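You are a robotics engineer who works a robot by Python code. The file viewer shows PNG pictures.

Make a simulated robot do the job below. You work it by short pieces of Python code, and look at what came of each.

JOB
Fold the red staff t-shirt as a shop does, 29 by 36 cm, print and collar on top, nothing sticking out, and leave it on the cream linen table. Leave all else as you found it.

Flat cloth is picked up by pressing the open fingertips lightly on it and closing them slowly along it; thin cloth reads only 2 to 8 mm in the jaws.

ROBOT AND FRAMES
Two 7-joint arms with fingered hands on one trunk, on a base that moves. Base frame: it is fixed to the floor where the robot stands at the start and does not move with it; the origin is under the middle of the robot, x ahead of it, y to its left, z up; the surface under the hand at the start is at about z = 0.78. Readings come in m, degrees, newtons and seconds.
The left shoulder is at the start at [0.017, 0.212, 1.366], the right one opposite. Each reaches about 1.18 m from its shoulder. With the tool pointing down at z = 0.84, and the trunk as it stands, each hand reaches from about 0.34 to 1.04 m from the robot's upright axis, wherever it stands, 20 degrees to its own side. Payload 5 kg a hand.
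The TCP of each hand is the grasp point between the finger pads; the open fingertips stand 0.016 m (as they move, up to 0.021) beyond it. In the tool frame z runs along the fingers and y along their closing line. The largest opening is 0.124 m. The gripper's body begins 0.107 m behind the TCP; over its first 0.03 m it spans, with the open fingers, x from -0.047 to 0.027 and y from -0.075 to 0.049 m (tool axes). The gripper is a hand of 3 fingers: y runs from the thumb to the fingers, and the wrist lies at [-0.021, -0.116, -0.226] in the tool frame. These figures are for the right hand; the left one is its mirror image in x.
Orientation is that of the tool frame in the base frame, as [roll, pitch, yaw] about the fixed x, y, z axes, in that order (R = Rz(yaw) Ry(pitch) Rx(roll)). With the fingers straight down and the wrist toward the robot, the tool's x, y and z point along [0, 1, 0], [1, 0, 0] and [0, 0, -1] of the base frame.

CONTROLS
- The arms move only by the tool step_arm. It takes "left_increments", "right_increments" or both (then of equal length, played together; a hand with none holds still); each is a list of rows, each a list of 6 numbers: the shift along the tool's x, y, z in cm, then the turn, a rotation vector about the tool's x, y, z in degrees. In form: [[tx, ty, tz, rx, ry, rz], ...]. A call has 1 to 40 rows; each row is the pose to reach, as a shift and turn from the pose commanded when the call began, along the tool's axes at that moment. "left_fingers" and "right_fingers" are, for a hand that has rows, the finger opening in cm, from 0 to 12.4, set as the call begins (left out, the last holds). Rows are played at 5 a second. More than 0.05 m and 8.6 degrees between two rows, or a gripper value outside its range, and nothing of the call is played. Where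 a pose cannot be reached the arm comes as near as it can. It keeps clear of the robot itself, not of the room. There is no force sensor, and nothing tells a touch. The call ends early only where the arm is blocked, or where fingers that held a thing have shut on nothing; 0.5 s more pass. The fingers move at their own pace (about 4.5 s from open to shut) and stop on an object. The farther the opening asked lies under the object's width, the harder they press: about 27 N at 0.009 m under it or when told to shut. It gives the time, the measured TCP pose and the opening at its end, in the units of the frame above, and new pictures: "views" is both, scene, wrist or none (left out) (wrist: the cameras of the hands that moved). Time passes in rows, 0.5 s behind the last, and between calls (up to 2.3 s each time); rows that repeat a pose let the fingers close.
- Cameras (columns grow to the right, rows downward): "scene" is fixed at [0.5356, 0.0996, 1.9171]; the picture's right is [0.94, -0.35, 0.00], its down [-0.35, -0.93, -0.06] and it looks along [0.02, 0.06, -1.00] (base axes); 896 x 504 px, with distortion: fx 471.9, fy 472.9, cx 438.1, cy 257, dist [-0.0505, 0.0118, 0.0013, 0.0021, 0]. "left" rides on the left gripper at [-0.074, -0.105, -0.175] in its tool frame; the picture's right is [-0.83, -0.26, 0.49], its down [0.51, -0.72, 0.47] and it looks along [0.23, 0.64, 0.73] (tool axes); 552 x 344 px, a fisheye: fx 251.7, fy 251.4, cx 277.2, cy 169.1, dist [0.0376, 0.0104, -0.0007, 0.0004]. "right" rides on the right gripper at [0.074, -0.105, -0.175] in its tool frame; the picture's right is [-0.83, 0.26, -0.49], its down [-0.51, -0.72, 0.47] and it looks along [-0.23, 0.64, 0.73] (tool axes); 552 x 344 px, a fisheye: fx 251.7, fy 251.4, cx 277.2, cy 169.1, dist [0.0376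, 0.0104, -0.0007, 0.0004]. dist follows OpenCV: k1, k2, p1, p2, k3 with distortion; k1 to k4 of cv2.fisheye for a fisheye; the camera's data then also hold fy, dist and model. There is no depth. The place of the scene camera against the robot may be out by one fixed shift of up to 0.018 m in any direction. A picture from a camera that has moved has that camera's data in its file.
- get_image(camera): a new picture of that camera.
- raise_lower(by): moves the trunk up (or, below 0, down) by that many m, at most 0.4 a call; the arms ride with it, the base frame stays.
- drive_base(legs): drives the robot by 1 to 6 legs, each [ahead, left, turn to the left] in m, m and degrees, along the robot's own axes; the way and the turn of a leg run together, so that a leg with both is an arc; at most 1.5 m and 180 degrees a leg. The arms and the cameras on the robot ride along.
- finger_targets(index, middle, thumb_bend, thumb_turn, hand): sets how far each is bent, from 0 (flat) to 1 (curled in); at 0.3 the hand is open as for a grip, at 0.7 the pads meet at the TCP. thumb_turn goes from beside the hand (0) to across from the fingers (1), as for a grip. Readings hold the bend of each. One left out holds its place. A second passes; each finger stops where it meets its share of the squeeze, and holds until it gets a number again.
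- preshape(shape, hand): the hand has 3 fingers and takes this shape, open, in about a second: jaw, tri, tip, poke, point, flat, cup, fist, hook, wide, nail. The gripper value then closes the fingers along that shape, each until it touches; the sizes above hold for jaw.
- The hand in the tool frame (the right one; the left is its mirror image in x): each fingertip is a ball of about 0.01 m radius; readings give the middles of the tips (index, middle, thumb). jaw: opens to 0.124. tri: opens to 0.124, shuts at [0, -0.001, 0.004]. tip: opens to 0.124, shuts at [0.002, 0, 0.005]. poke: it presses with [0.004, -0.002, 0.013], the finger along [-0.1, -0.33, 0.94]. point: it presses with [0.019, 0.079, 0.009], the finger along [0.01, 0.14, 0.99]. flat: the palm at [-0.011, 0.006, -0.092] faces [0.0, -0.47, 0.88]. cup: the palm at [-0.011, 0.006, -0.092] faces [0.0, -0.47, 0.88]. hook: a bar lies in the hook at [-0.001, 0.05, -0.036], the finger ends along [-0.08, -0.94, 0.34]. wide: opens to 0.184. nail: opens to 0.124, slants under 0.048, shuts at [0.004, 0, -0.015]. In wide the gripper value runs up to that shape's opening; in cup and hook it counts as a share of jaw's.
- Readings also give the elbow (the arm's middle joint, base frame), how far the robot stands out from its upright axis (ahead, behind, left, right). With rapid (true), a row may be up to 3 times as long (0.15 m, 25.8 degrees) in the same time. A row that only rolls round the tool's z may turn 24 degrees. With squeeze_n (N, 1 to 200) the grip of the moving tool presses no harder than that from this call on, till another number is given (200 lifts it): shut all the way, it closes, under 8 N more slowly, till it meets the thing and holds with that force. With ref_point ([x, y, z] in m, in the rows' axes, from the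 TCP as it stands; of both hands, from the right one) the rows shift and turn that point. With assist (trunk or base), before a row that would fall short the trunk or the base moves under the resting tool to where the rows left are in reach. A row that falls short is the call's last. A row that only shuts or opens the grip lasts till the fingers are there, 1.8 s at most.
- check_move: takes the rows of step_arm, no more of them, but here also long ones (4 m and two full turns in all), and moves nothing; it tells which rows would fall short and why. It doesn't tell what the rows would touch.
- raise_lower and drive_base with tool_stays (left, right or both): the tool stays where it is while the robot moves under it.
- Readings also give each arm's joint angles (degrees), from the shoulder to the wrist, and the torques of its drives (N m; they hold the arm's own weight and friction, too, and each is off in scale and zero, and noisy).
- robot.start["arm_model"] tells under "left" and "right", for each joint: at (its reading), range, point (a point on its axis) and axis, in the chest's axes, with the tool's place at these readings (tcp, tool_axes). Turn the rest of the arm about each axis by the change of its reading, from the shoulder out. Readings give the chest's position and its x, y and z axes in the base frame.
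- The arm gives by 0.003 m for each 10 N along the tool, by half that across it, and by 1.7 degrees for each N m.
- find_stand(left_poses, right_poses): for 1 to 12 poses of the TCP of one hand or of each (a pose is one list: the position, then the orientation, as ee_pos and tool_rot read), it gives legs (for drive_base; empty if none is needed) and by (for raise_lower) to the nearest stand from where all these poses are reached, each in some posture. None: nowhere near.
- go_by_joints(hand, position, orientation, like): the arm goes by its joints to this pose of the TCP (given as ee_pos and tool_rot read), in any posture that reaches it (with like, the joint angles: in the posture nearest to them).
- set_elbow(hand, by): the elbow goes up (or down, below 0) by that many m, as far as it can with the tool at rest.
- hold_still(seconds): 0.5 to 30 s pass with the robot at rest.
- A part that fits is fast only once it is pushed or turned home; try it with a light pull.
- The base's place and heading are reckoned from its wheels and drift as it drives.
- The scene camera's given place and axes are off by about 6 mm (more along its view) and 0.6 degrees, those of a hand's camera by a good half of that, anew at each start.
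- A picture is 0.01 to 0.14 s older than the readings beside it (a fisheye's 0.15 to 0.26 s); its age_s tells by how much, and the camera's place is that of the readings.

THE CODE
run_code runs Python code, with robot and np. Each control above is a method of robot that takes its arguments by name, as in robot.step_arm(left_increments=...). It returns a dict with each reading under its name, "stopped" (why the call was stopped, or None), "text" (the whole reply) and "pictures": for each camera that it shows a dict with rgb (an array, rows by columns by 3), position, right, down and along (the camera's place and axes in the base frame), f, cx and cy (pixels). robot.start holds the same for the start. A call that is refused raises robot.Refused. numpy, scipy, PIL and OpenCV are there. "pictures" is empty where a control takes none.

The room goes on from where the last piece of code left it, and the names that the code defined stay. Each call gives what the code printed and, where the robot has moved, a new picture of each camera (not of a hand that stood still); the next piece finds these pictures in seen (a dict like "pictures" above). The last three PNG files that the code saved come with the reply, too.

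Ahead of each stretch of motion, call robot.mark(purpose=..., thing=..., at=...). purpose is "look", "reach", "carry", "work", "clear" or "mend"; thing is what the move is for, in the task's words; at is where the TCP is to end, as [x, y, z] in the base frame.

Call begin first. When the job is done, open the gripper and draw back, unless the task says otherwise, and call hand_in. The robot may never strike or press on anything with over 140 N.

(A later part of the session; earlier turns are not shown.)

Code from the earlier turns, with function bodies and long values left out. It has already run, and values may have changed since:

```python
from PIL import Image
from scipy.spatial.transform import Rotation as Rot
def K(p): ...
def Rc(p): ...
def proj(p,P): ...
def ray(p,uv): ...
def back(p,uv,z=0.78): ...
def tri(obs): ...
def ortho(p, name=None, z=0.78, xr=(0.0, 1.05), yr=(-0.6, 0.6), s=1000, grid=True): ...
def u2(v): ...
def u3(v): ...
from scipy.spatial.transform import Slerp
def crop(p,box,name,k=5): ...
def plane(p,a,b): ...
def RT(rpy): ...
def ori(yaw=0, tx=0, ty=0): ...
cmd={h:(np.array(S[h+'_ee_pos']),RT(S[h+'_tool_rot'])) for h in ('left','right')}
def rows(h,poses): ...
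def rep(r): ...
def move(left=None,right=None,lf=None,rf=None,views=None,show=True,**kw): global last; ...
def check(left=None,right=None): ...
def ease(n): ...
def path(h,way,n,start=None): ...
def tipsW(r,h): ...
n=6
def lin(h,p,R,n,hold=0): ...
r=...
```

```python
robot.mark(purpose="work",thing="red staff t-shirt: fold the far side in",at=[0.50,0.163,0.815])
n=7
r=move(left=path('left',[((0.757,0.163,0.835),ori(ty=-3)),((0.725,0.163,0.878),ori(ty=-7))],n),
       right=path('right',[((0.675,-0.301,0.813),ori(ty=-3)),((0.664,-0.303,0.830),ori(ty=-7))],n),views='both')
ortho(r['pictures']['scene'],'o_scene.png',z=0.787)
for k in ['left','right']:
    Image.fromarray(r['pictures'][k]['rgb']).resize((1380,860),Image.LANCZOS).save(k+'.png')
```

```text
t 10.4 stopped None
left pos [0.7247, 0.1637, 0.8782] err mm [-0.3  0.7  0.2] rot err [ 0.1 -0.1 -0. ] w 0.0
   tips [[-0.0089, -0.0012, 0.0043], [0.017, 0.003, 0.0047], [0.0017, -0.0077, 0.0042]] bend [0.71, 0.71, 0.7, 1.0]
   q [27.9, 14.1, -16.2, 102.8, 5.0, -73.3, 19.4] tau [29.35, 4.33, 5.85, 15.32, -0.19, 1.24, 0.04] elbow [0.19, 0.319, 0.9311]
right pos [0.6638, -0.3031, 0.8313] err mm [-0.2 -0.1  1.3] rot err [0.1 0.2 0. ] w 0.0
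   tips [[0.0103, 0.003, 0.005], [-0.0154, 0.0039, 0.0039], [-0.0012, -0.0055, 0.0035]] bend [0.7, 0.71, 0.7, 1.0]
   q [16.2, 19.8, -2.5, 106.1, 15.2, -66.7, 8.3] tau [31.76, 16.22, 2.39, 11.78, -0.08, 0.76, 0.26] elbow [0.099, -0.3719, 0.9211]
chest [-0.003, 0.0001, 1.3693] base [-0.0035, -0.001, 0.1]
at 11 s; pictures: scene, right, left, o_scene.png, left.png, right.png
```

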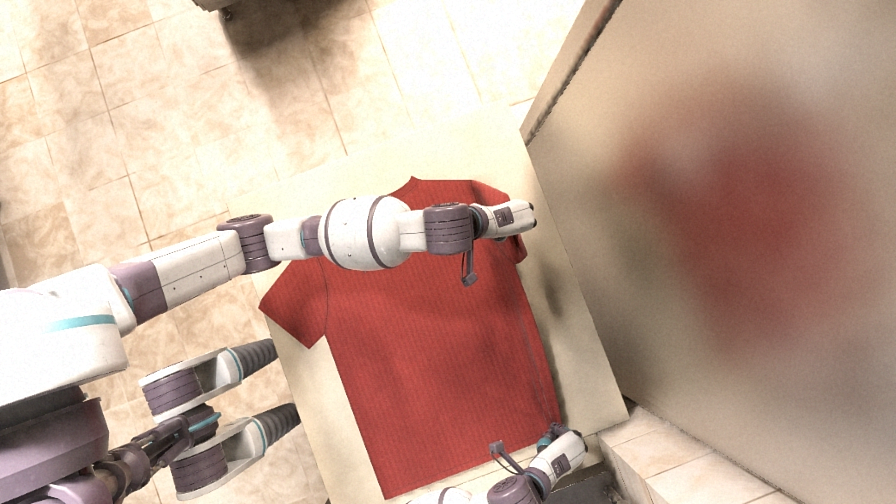

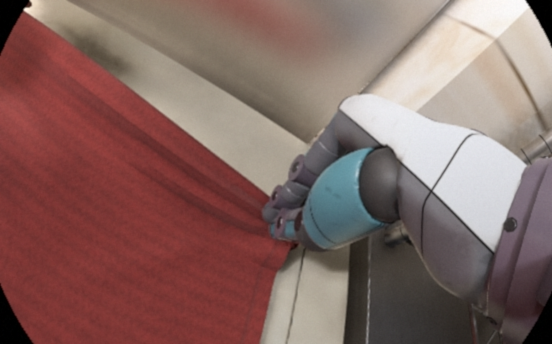

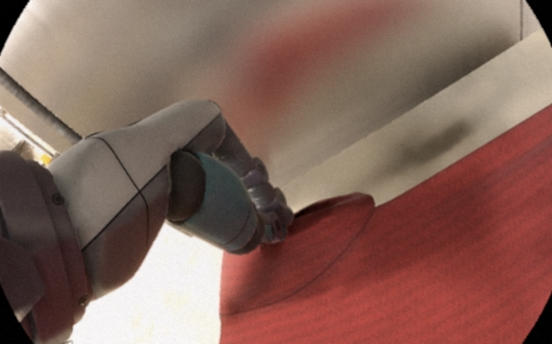

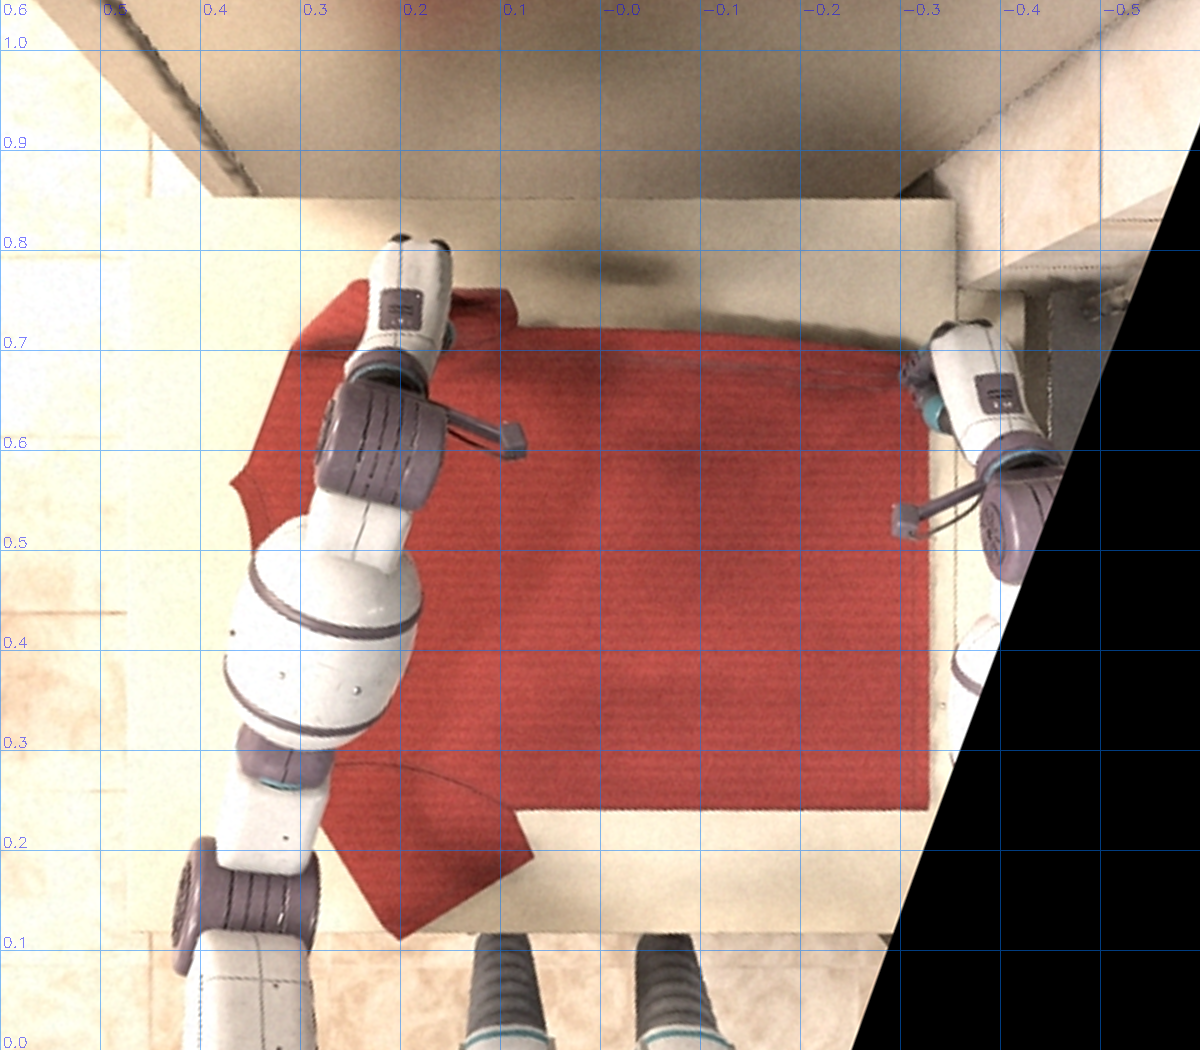

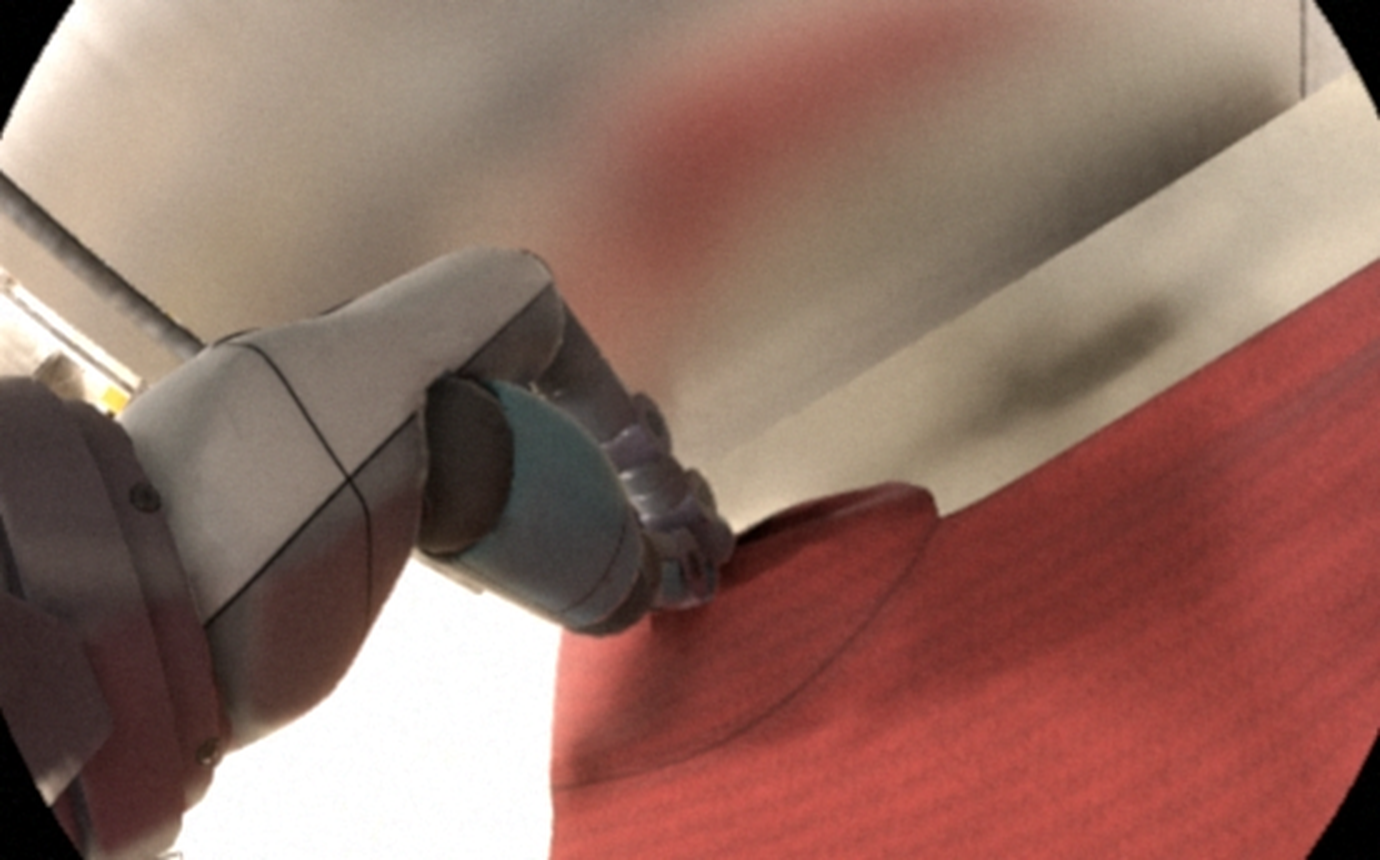

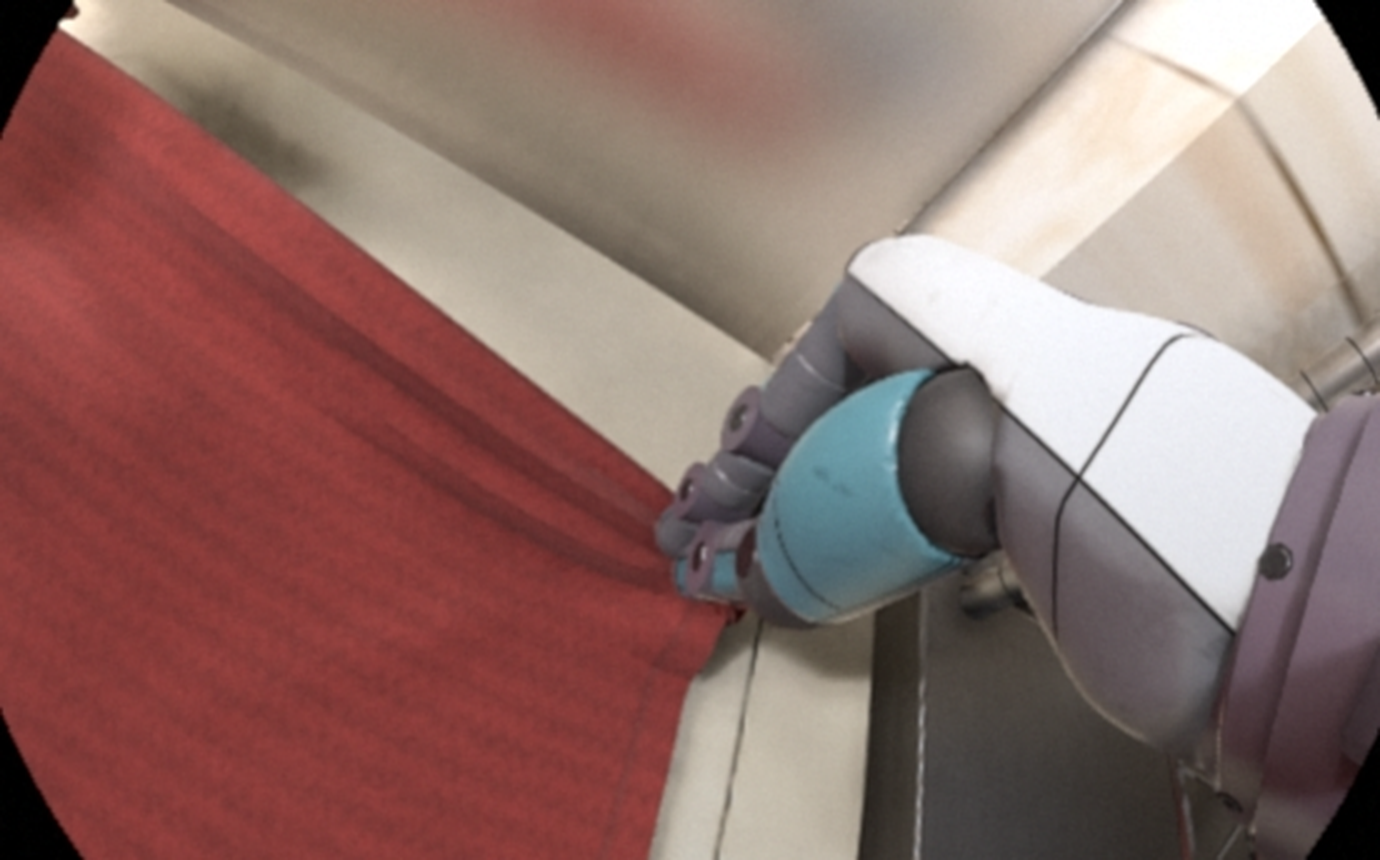

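```python
n=12
r=move(left=path('left',[((0.68,0.163,0.905),ori(ty=-12)),((0.625,0.163,0.912),ori(ty=-18)),((0.57,0.163,0.892),ori(ty=-24)),((0.535,0.163,0.862),ori(ty=-28))],n),
       right=path('right',[((0.648,-0.305,0.838),ori(ty=-12)),((0.63,-0.306,0.841),ori(ty=-18)),((0.612,-0.306,0.838),ori(ty=-24)),((0.598,-0.306,0.830),ori(ty=-28))],n),views='both')
def shots(r,hands=('left','right')):
    ortho(r['pictures']['scene'],'o_scene.png',z=0.79,xr=(0.05,0.9),yr=(-0.45,0.5),s=1300)
    for k in hands:
        if k in r['pictures']: Image.fromarray(r['pictures'][k]['rgb']).resize((1380,860),Image.LANCZOS).save(k+'.png')
shots(r)
```

```text
t 14.0 stopped None
left pos [0.5342, 0.1628, 0.8624] err mm [-0.8 -0.2  0.4] rot err [-0.1  0.  -0. ] w 0.0
   tips [[-0.0089, -0.0012, 0.0043], [0.017, 0.003, 0.0047], [0.0017, -0.0077, 0.0042]] bend [0.71, 0.71, 0.7, 1.0]
   q [-5.9, 16.2, -13.8, 127.2, -15.3, -46.8, 28.8] tau [7.15, 5.87, 3.24, 16.99, -0.41, 1.49, 0.13] elbow [-0.0791, 0.3369, 0.913]
right pos [0.5977, -0.3062, 0.8307] err mm [-0.3 -0.2  0.7] rot err [-0.   0.2  0.2] w 0.0
   tips [[0.0103, 0.003, 0.005], [-0.0154, 0.0039, 0.0039], [-0.0012, -0.0055, 0.0035]] bend [0.7, 0.71, 0.7, 1.0]
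   q [-2.2, 17.4, 2.8, 115.6, 10.7, -38.1, 7.8] tau [16.58, 14.74, 1.54, 12.86, -0.03, 1.05, 0.29] elbow [-0.0469, -0.3563, 0.9129]
chest [-0.0028, -0.0002, 1.3693] base [-0.0035, -0.001, 0.1]
at 14 s; pictures: scene, right, left, o_scene.png, left.png, right.png
```

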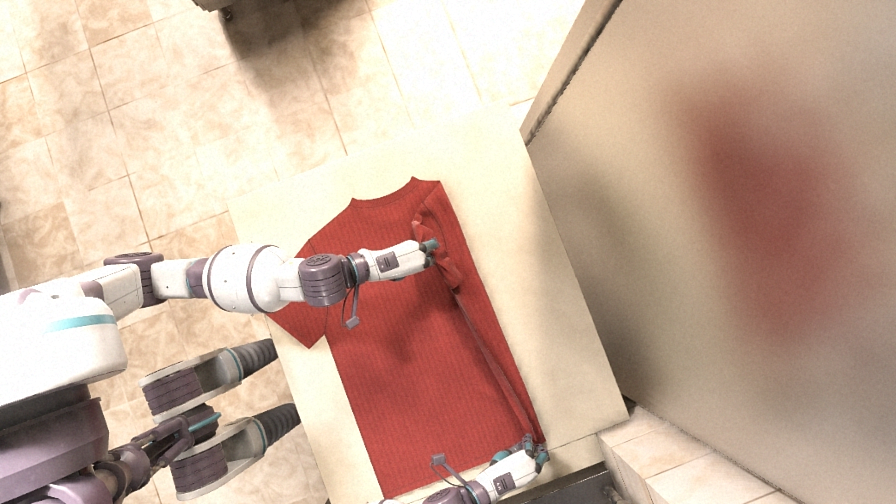

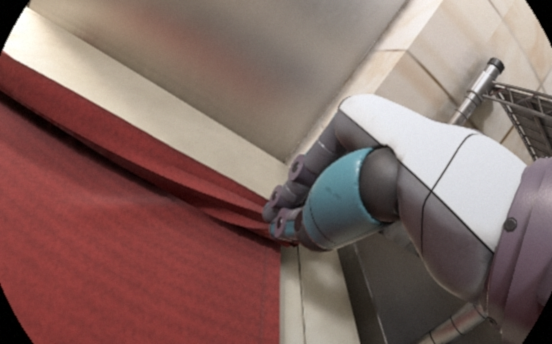

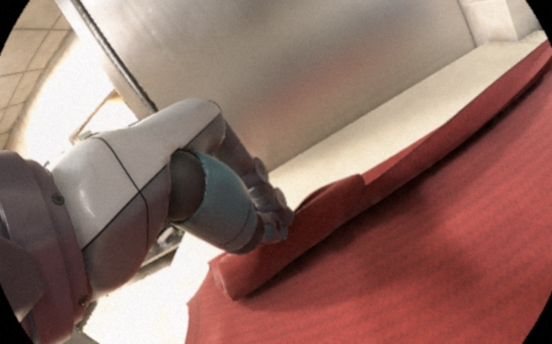

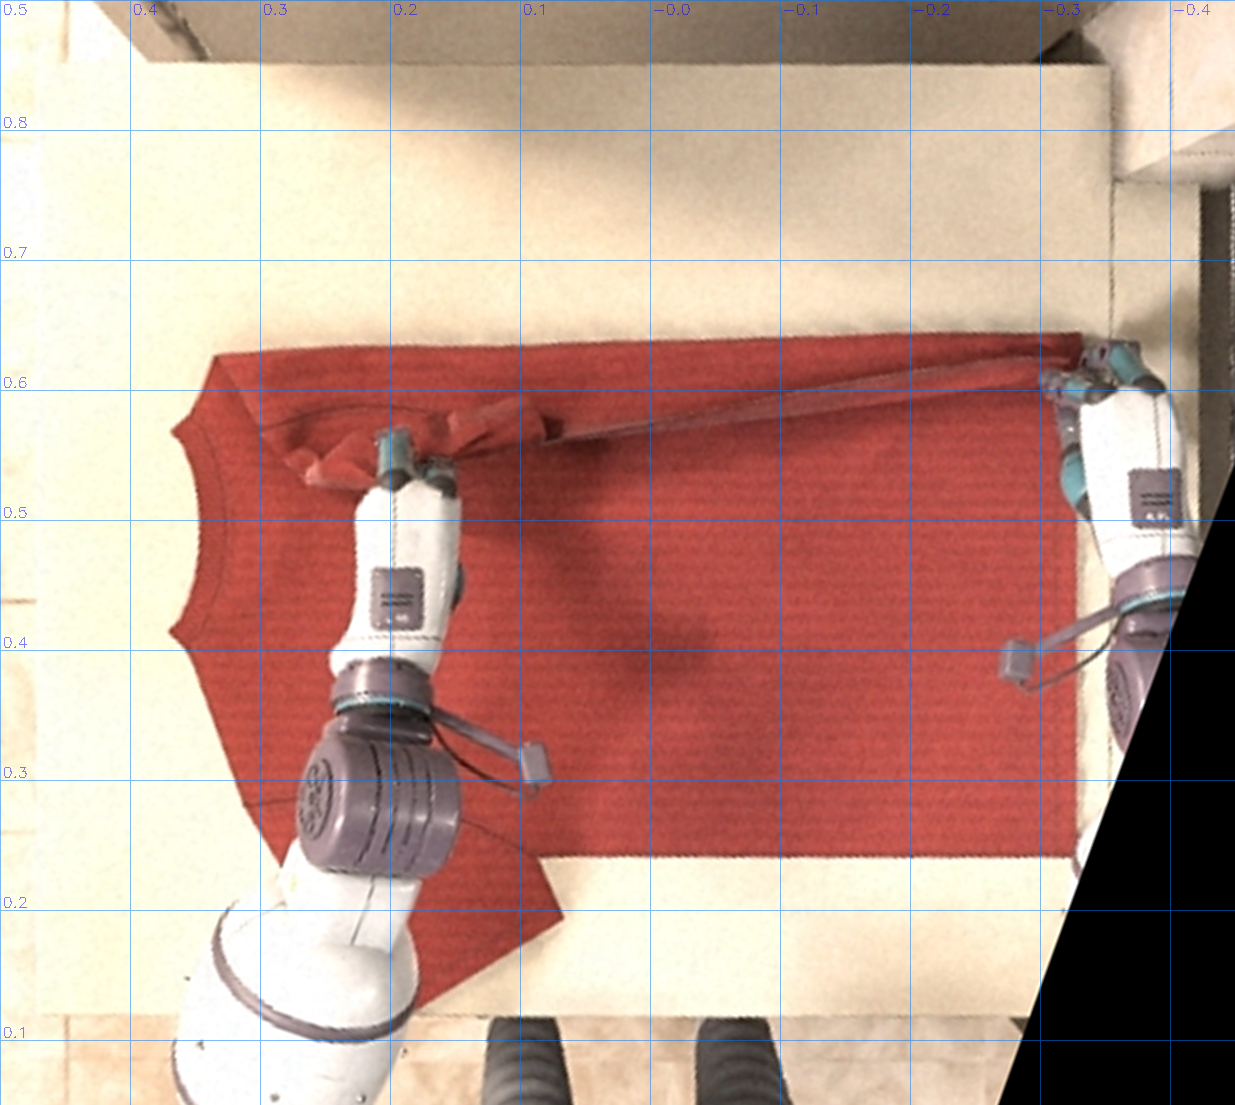

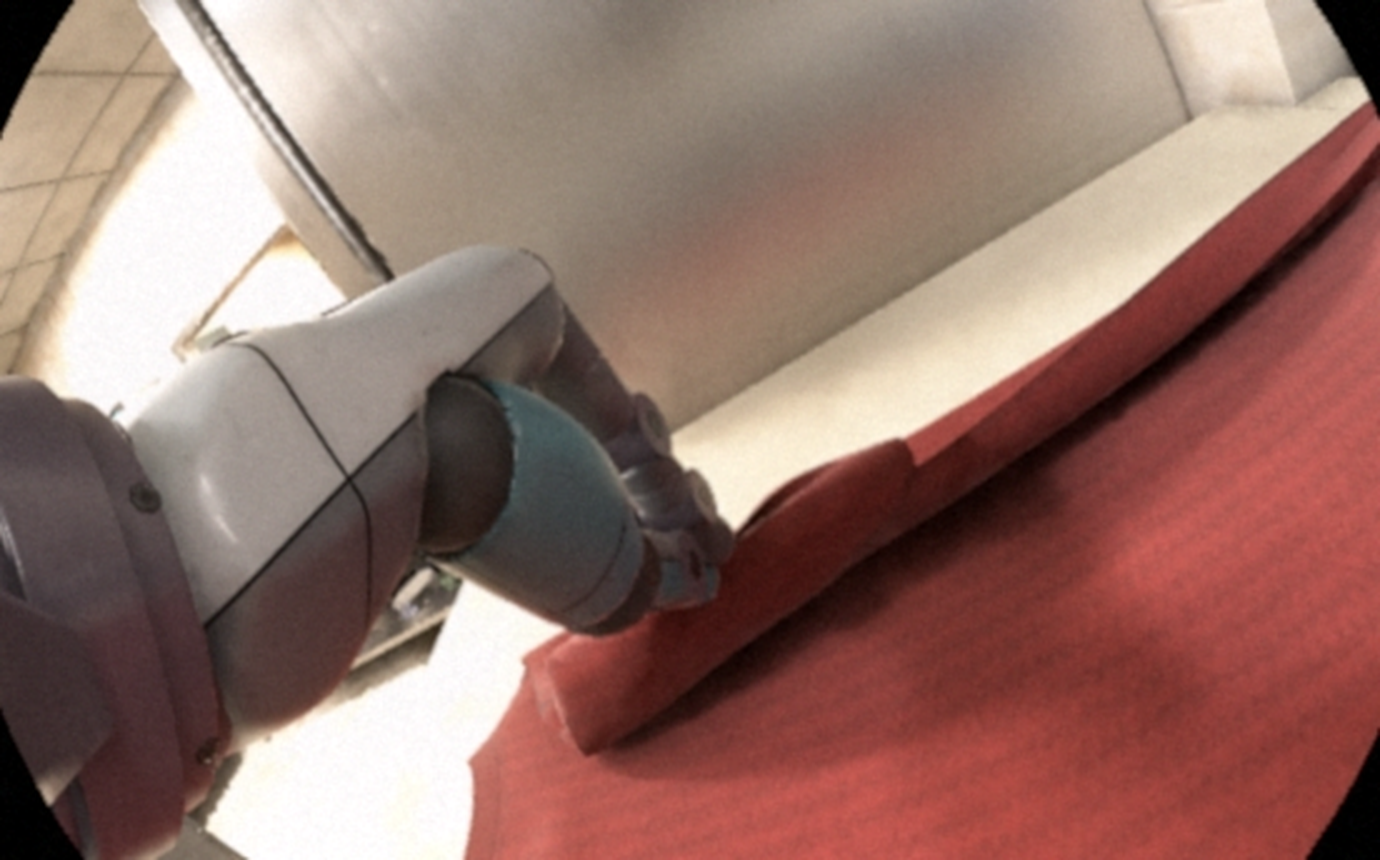

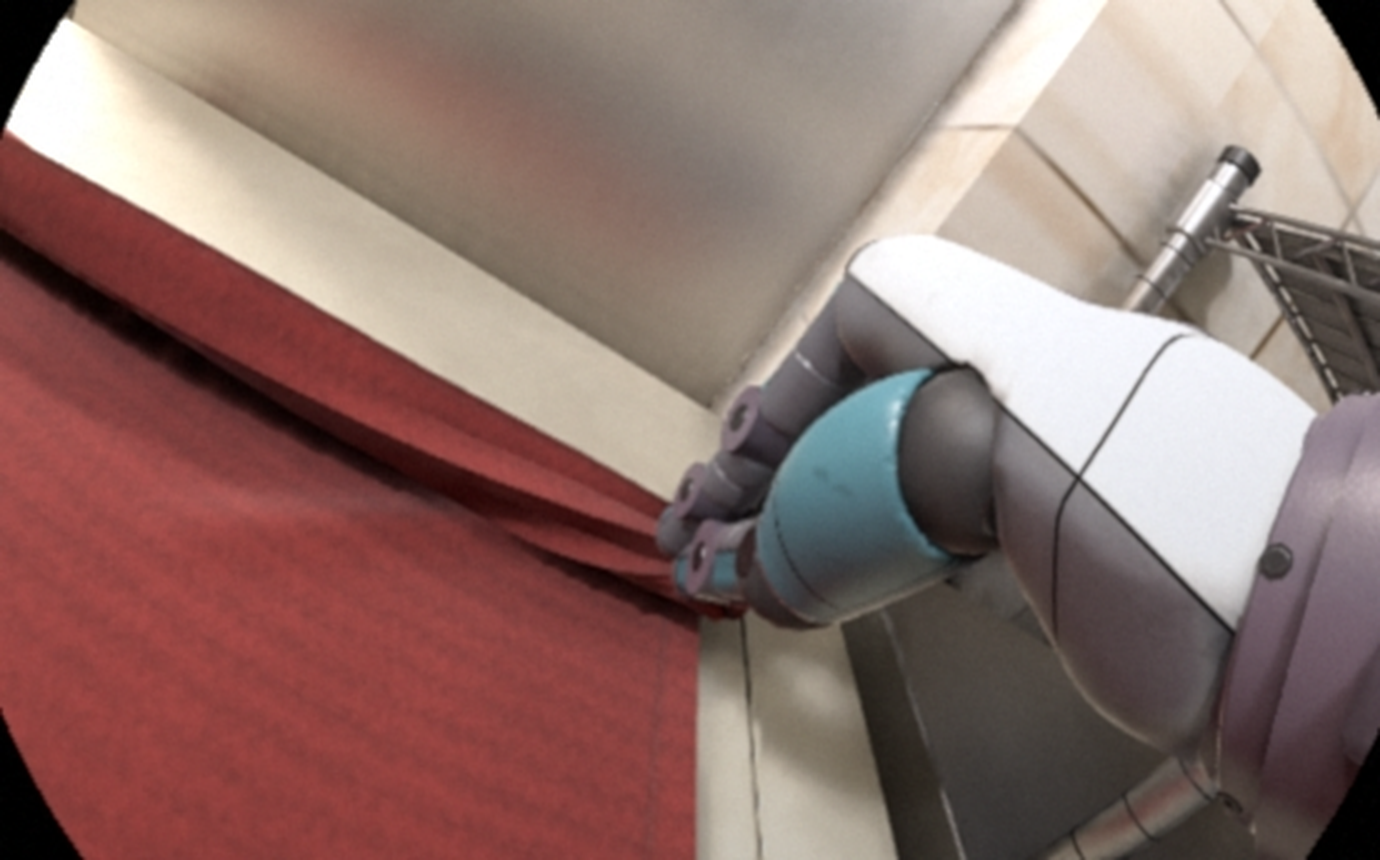

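```python
n=7
r=move(left=path('left',[((0.516,0.163,0.838),ori(ty=-30)),((0.506,0.163,0.815),ori(ty=-32))],n),
       right=path('right',[((0.583,-0.307,0.822),ori(ty=-30)),((0.574,-0.307,0.812),ori(ty=-32))],n),views='both')
shots(r)
```

```text
t 16.8 stopped None
left pos [0.5057, 0.1632, 0.8146] err mm [-0.3  0.2 -0.4] rot err [ 0.2  0.2 -0.1] w 0.0
   tips [[-0.0089, -0.0012, 0.0043], [0.017, 0.003, 0.0047], [0.0017, -0.0077, 0.0042]] bend [0.71, 0.71, 0.7, 1.0]
   q [-12.8, 13.1, -12.3, 123.3, -23.3, -33.5, 32.3] tau [3.23, 4.59, 1.75, 16.96, -0.23, 1.45, 0.09] elbow [-0.135, 0.3132, 0.9221]
right pos [0.5744, -0.3074, 0.8131] err mm [ 0.4 -0.4  1.1] rot err [ 0.1 -0.  -0.1] w 0.0
   tips [[0.0103, 0.003, 0.005], [-0.0154, 0.0039, 0.0039], [-0.0019, -0.0064, 0.0032]] bend [0.7, 0.71, 0.7, 1.0]
   q [-6.9, 15.8, 3.7, 115.1, 9.5, -29.1, 7.4] tau [11.34, 14.22, 1.54, 12.89, 0.02, 0.99, 0.24] elbow [-0.0849, -0.344, 0.916]
chest [-0.0029, -0.0, 1.3694] base [-0.0035, -0.001, 0.1]
at 17 s; pictures: scene, right, left, o_scene.png, left.png, right.png
```

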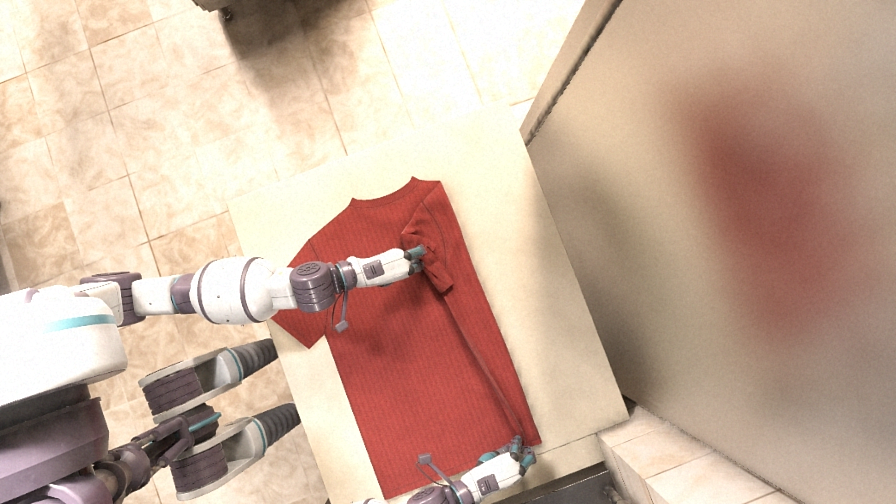

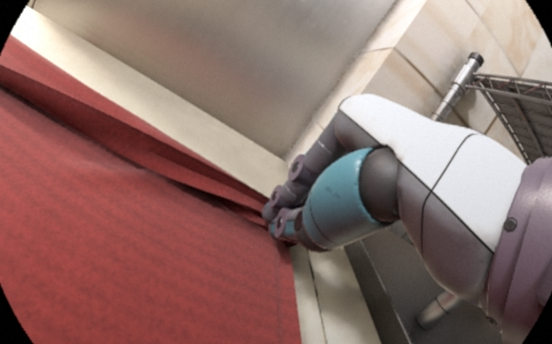

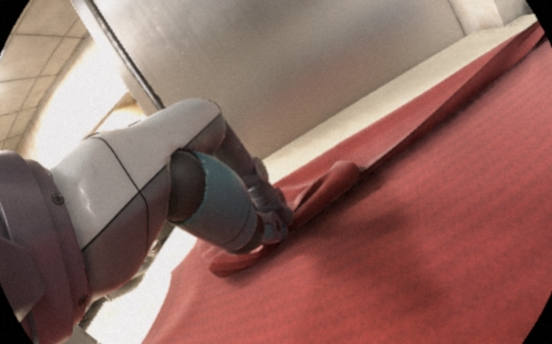

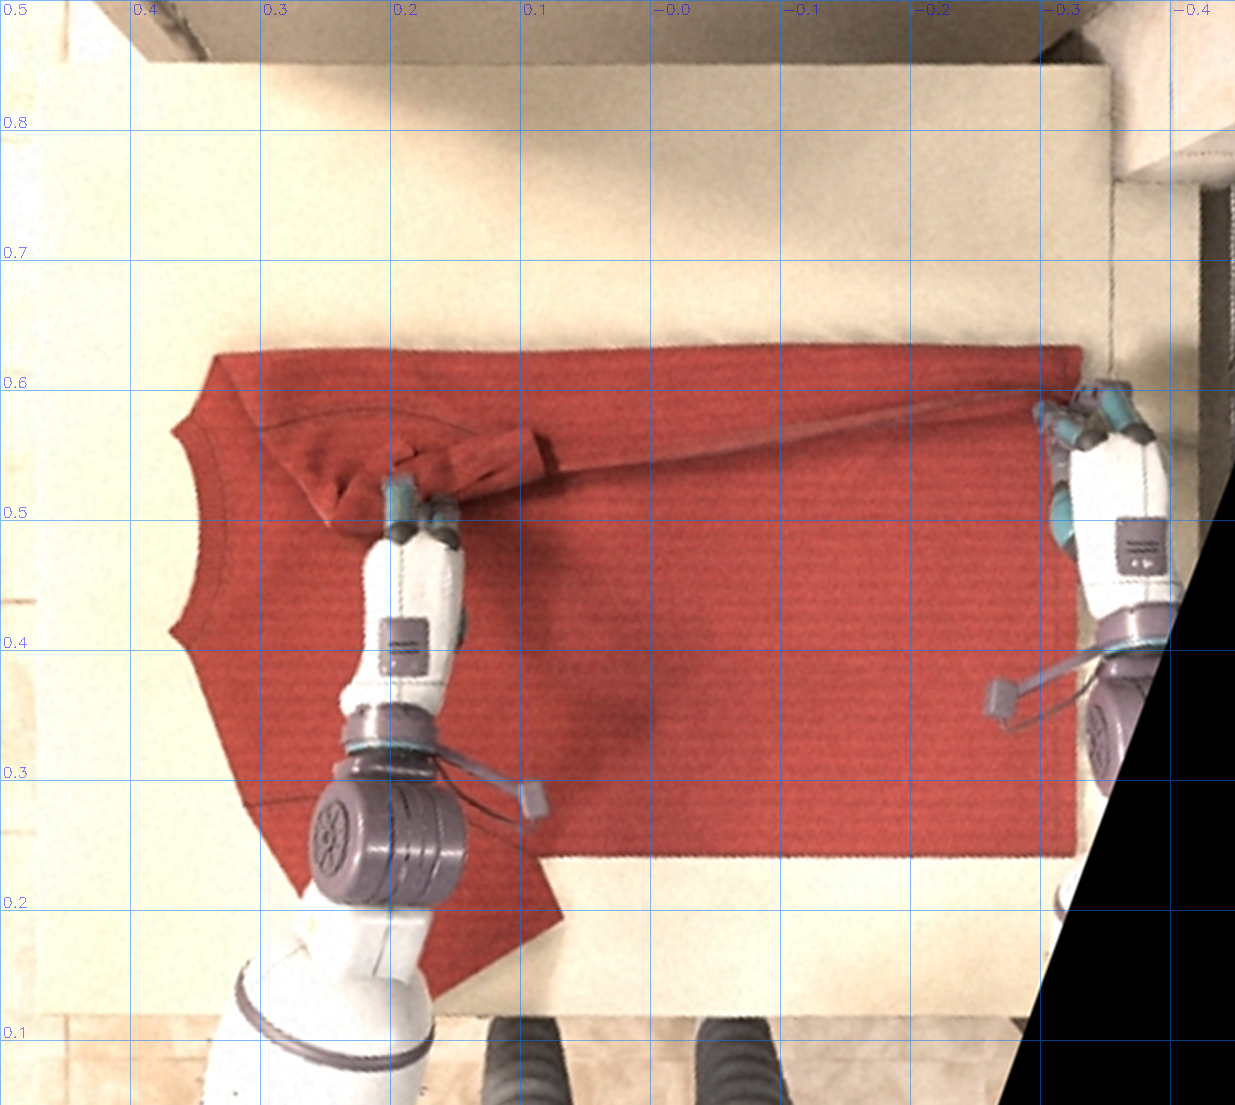

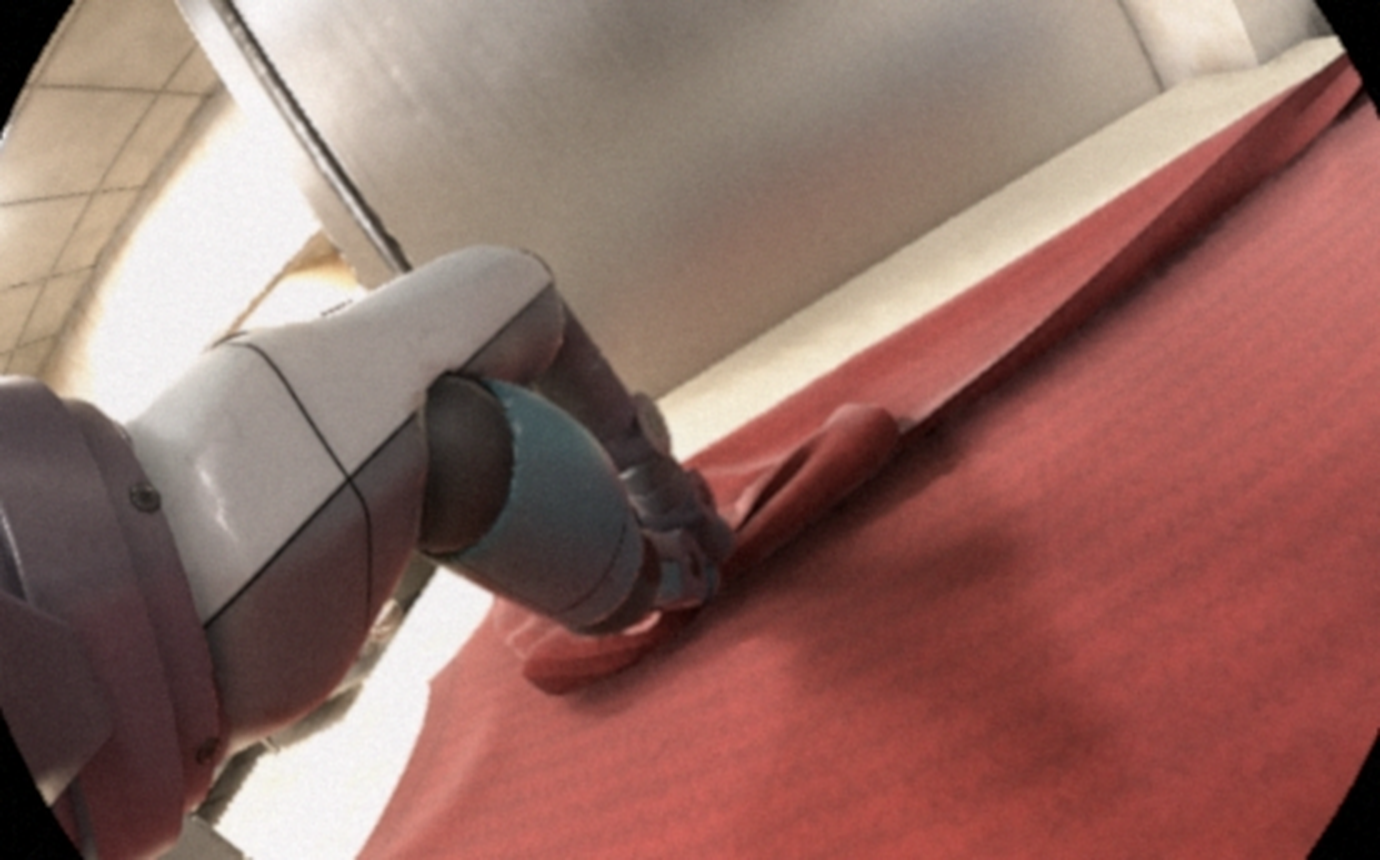

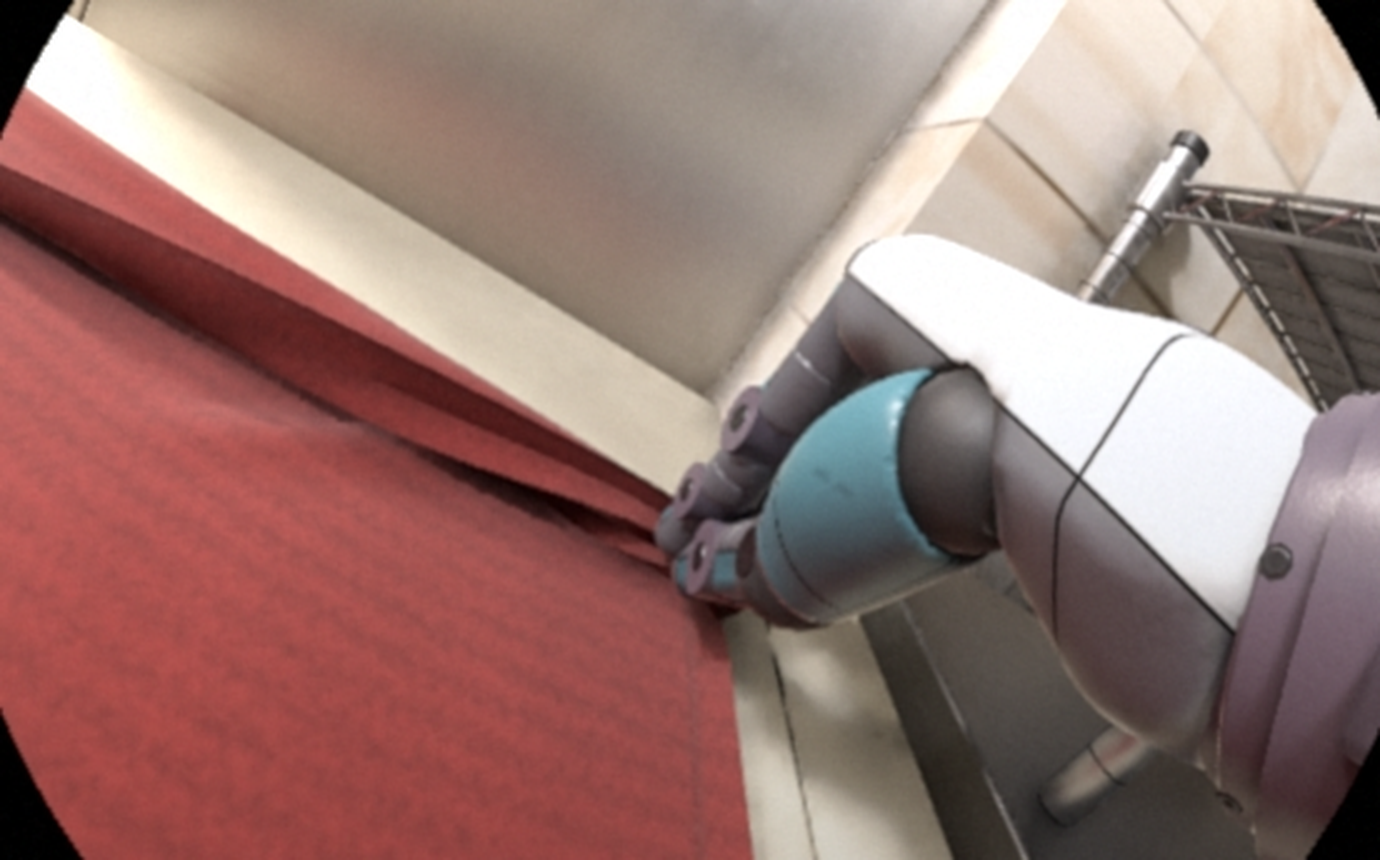

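```python
robot.mark(purpose="clear",thing="red staff t-shirt: let go of the far flap",at=[0.43,0.163,0.86])
n=7
r=move(left=lin('left',(0.482,0.163,0.817),ori(ty=-14),n),right=lin('right',(0.550,-0.307,0.815),ori(ty=-14),n),lf=4.4,rf=4.2,views='both')
shots(r)
```

```text
t 18.8 stopped None
left pos [0.4813, 0.1626, 0.8172] err mm [-0.7 -0.4  0.2] rot err [ 0.2 -0.2  0.1] w 0.041
   tips [[-0.0087, 0.0307, 0.0049], [0.016, 0.0325, 0.0041], [0.0001, -0.0327, 0.0031]] bend [0.56, 0.56, 0.57, 1.0]
   q [-6.9, 18.4, -15.4, 128.3, -9.1, -59.4, 27.1] tau [6.62, 6.63, 3.45, 16.87, -0.37, 1.38, 0.1] elbow [-0.0849, 0.3539, 0.9189]
right pos [0.5497, -0.307, 0.8153] err mm [-0.3  0.   0.3] rot err [-0.1  0.2 -0.2] w 0.0387
   tips [[0.0079, 0.0297, 0.0049], [-0.0161, 0.0314, 0.0045], [0.0001, -0.0315, 0.0041]] bend [0.56, 0.56, 0.58, 1.0]
   q [-2.6, 19.6, 2.4, 119.5, 12.8, -55.4, 9.3] tau [12.87, 16.75, 1.65, 12.26, 0.14, 1.05, 0.29] elbow [-0.0491, -0.3729, 0.9191]
chest [-0.0032, -0.0001, 1.3697] base [-0.0035, -0.001, 0.1]
at 19 s; pictures: scene, right, left, o_scene.png, left.png, right.png
```

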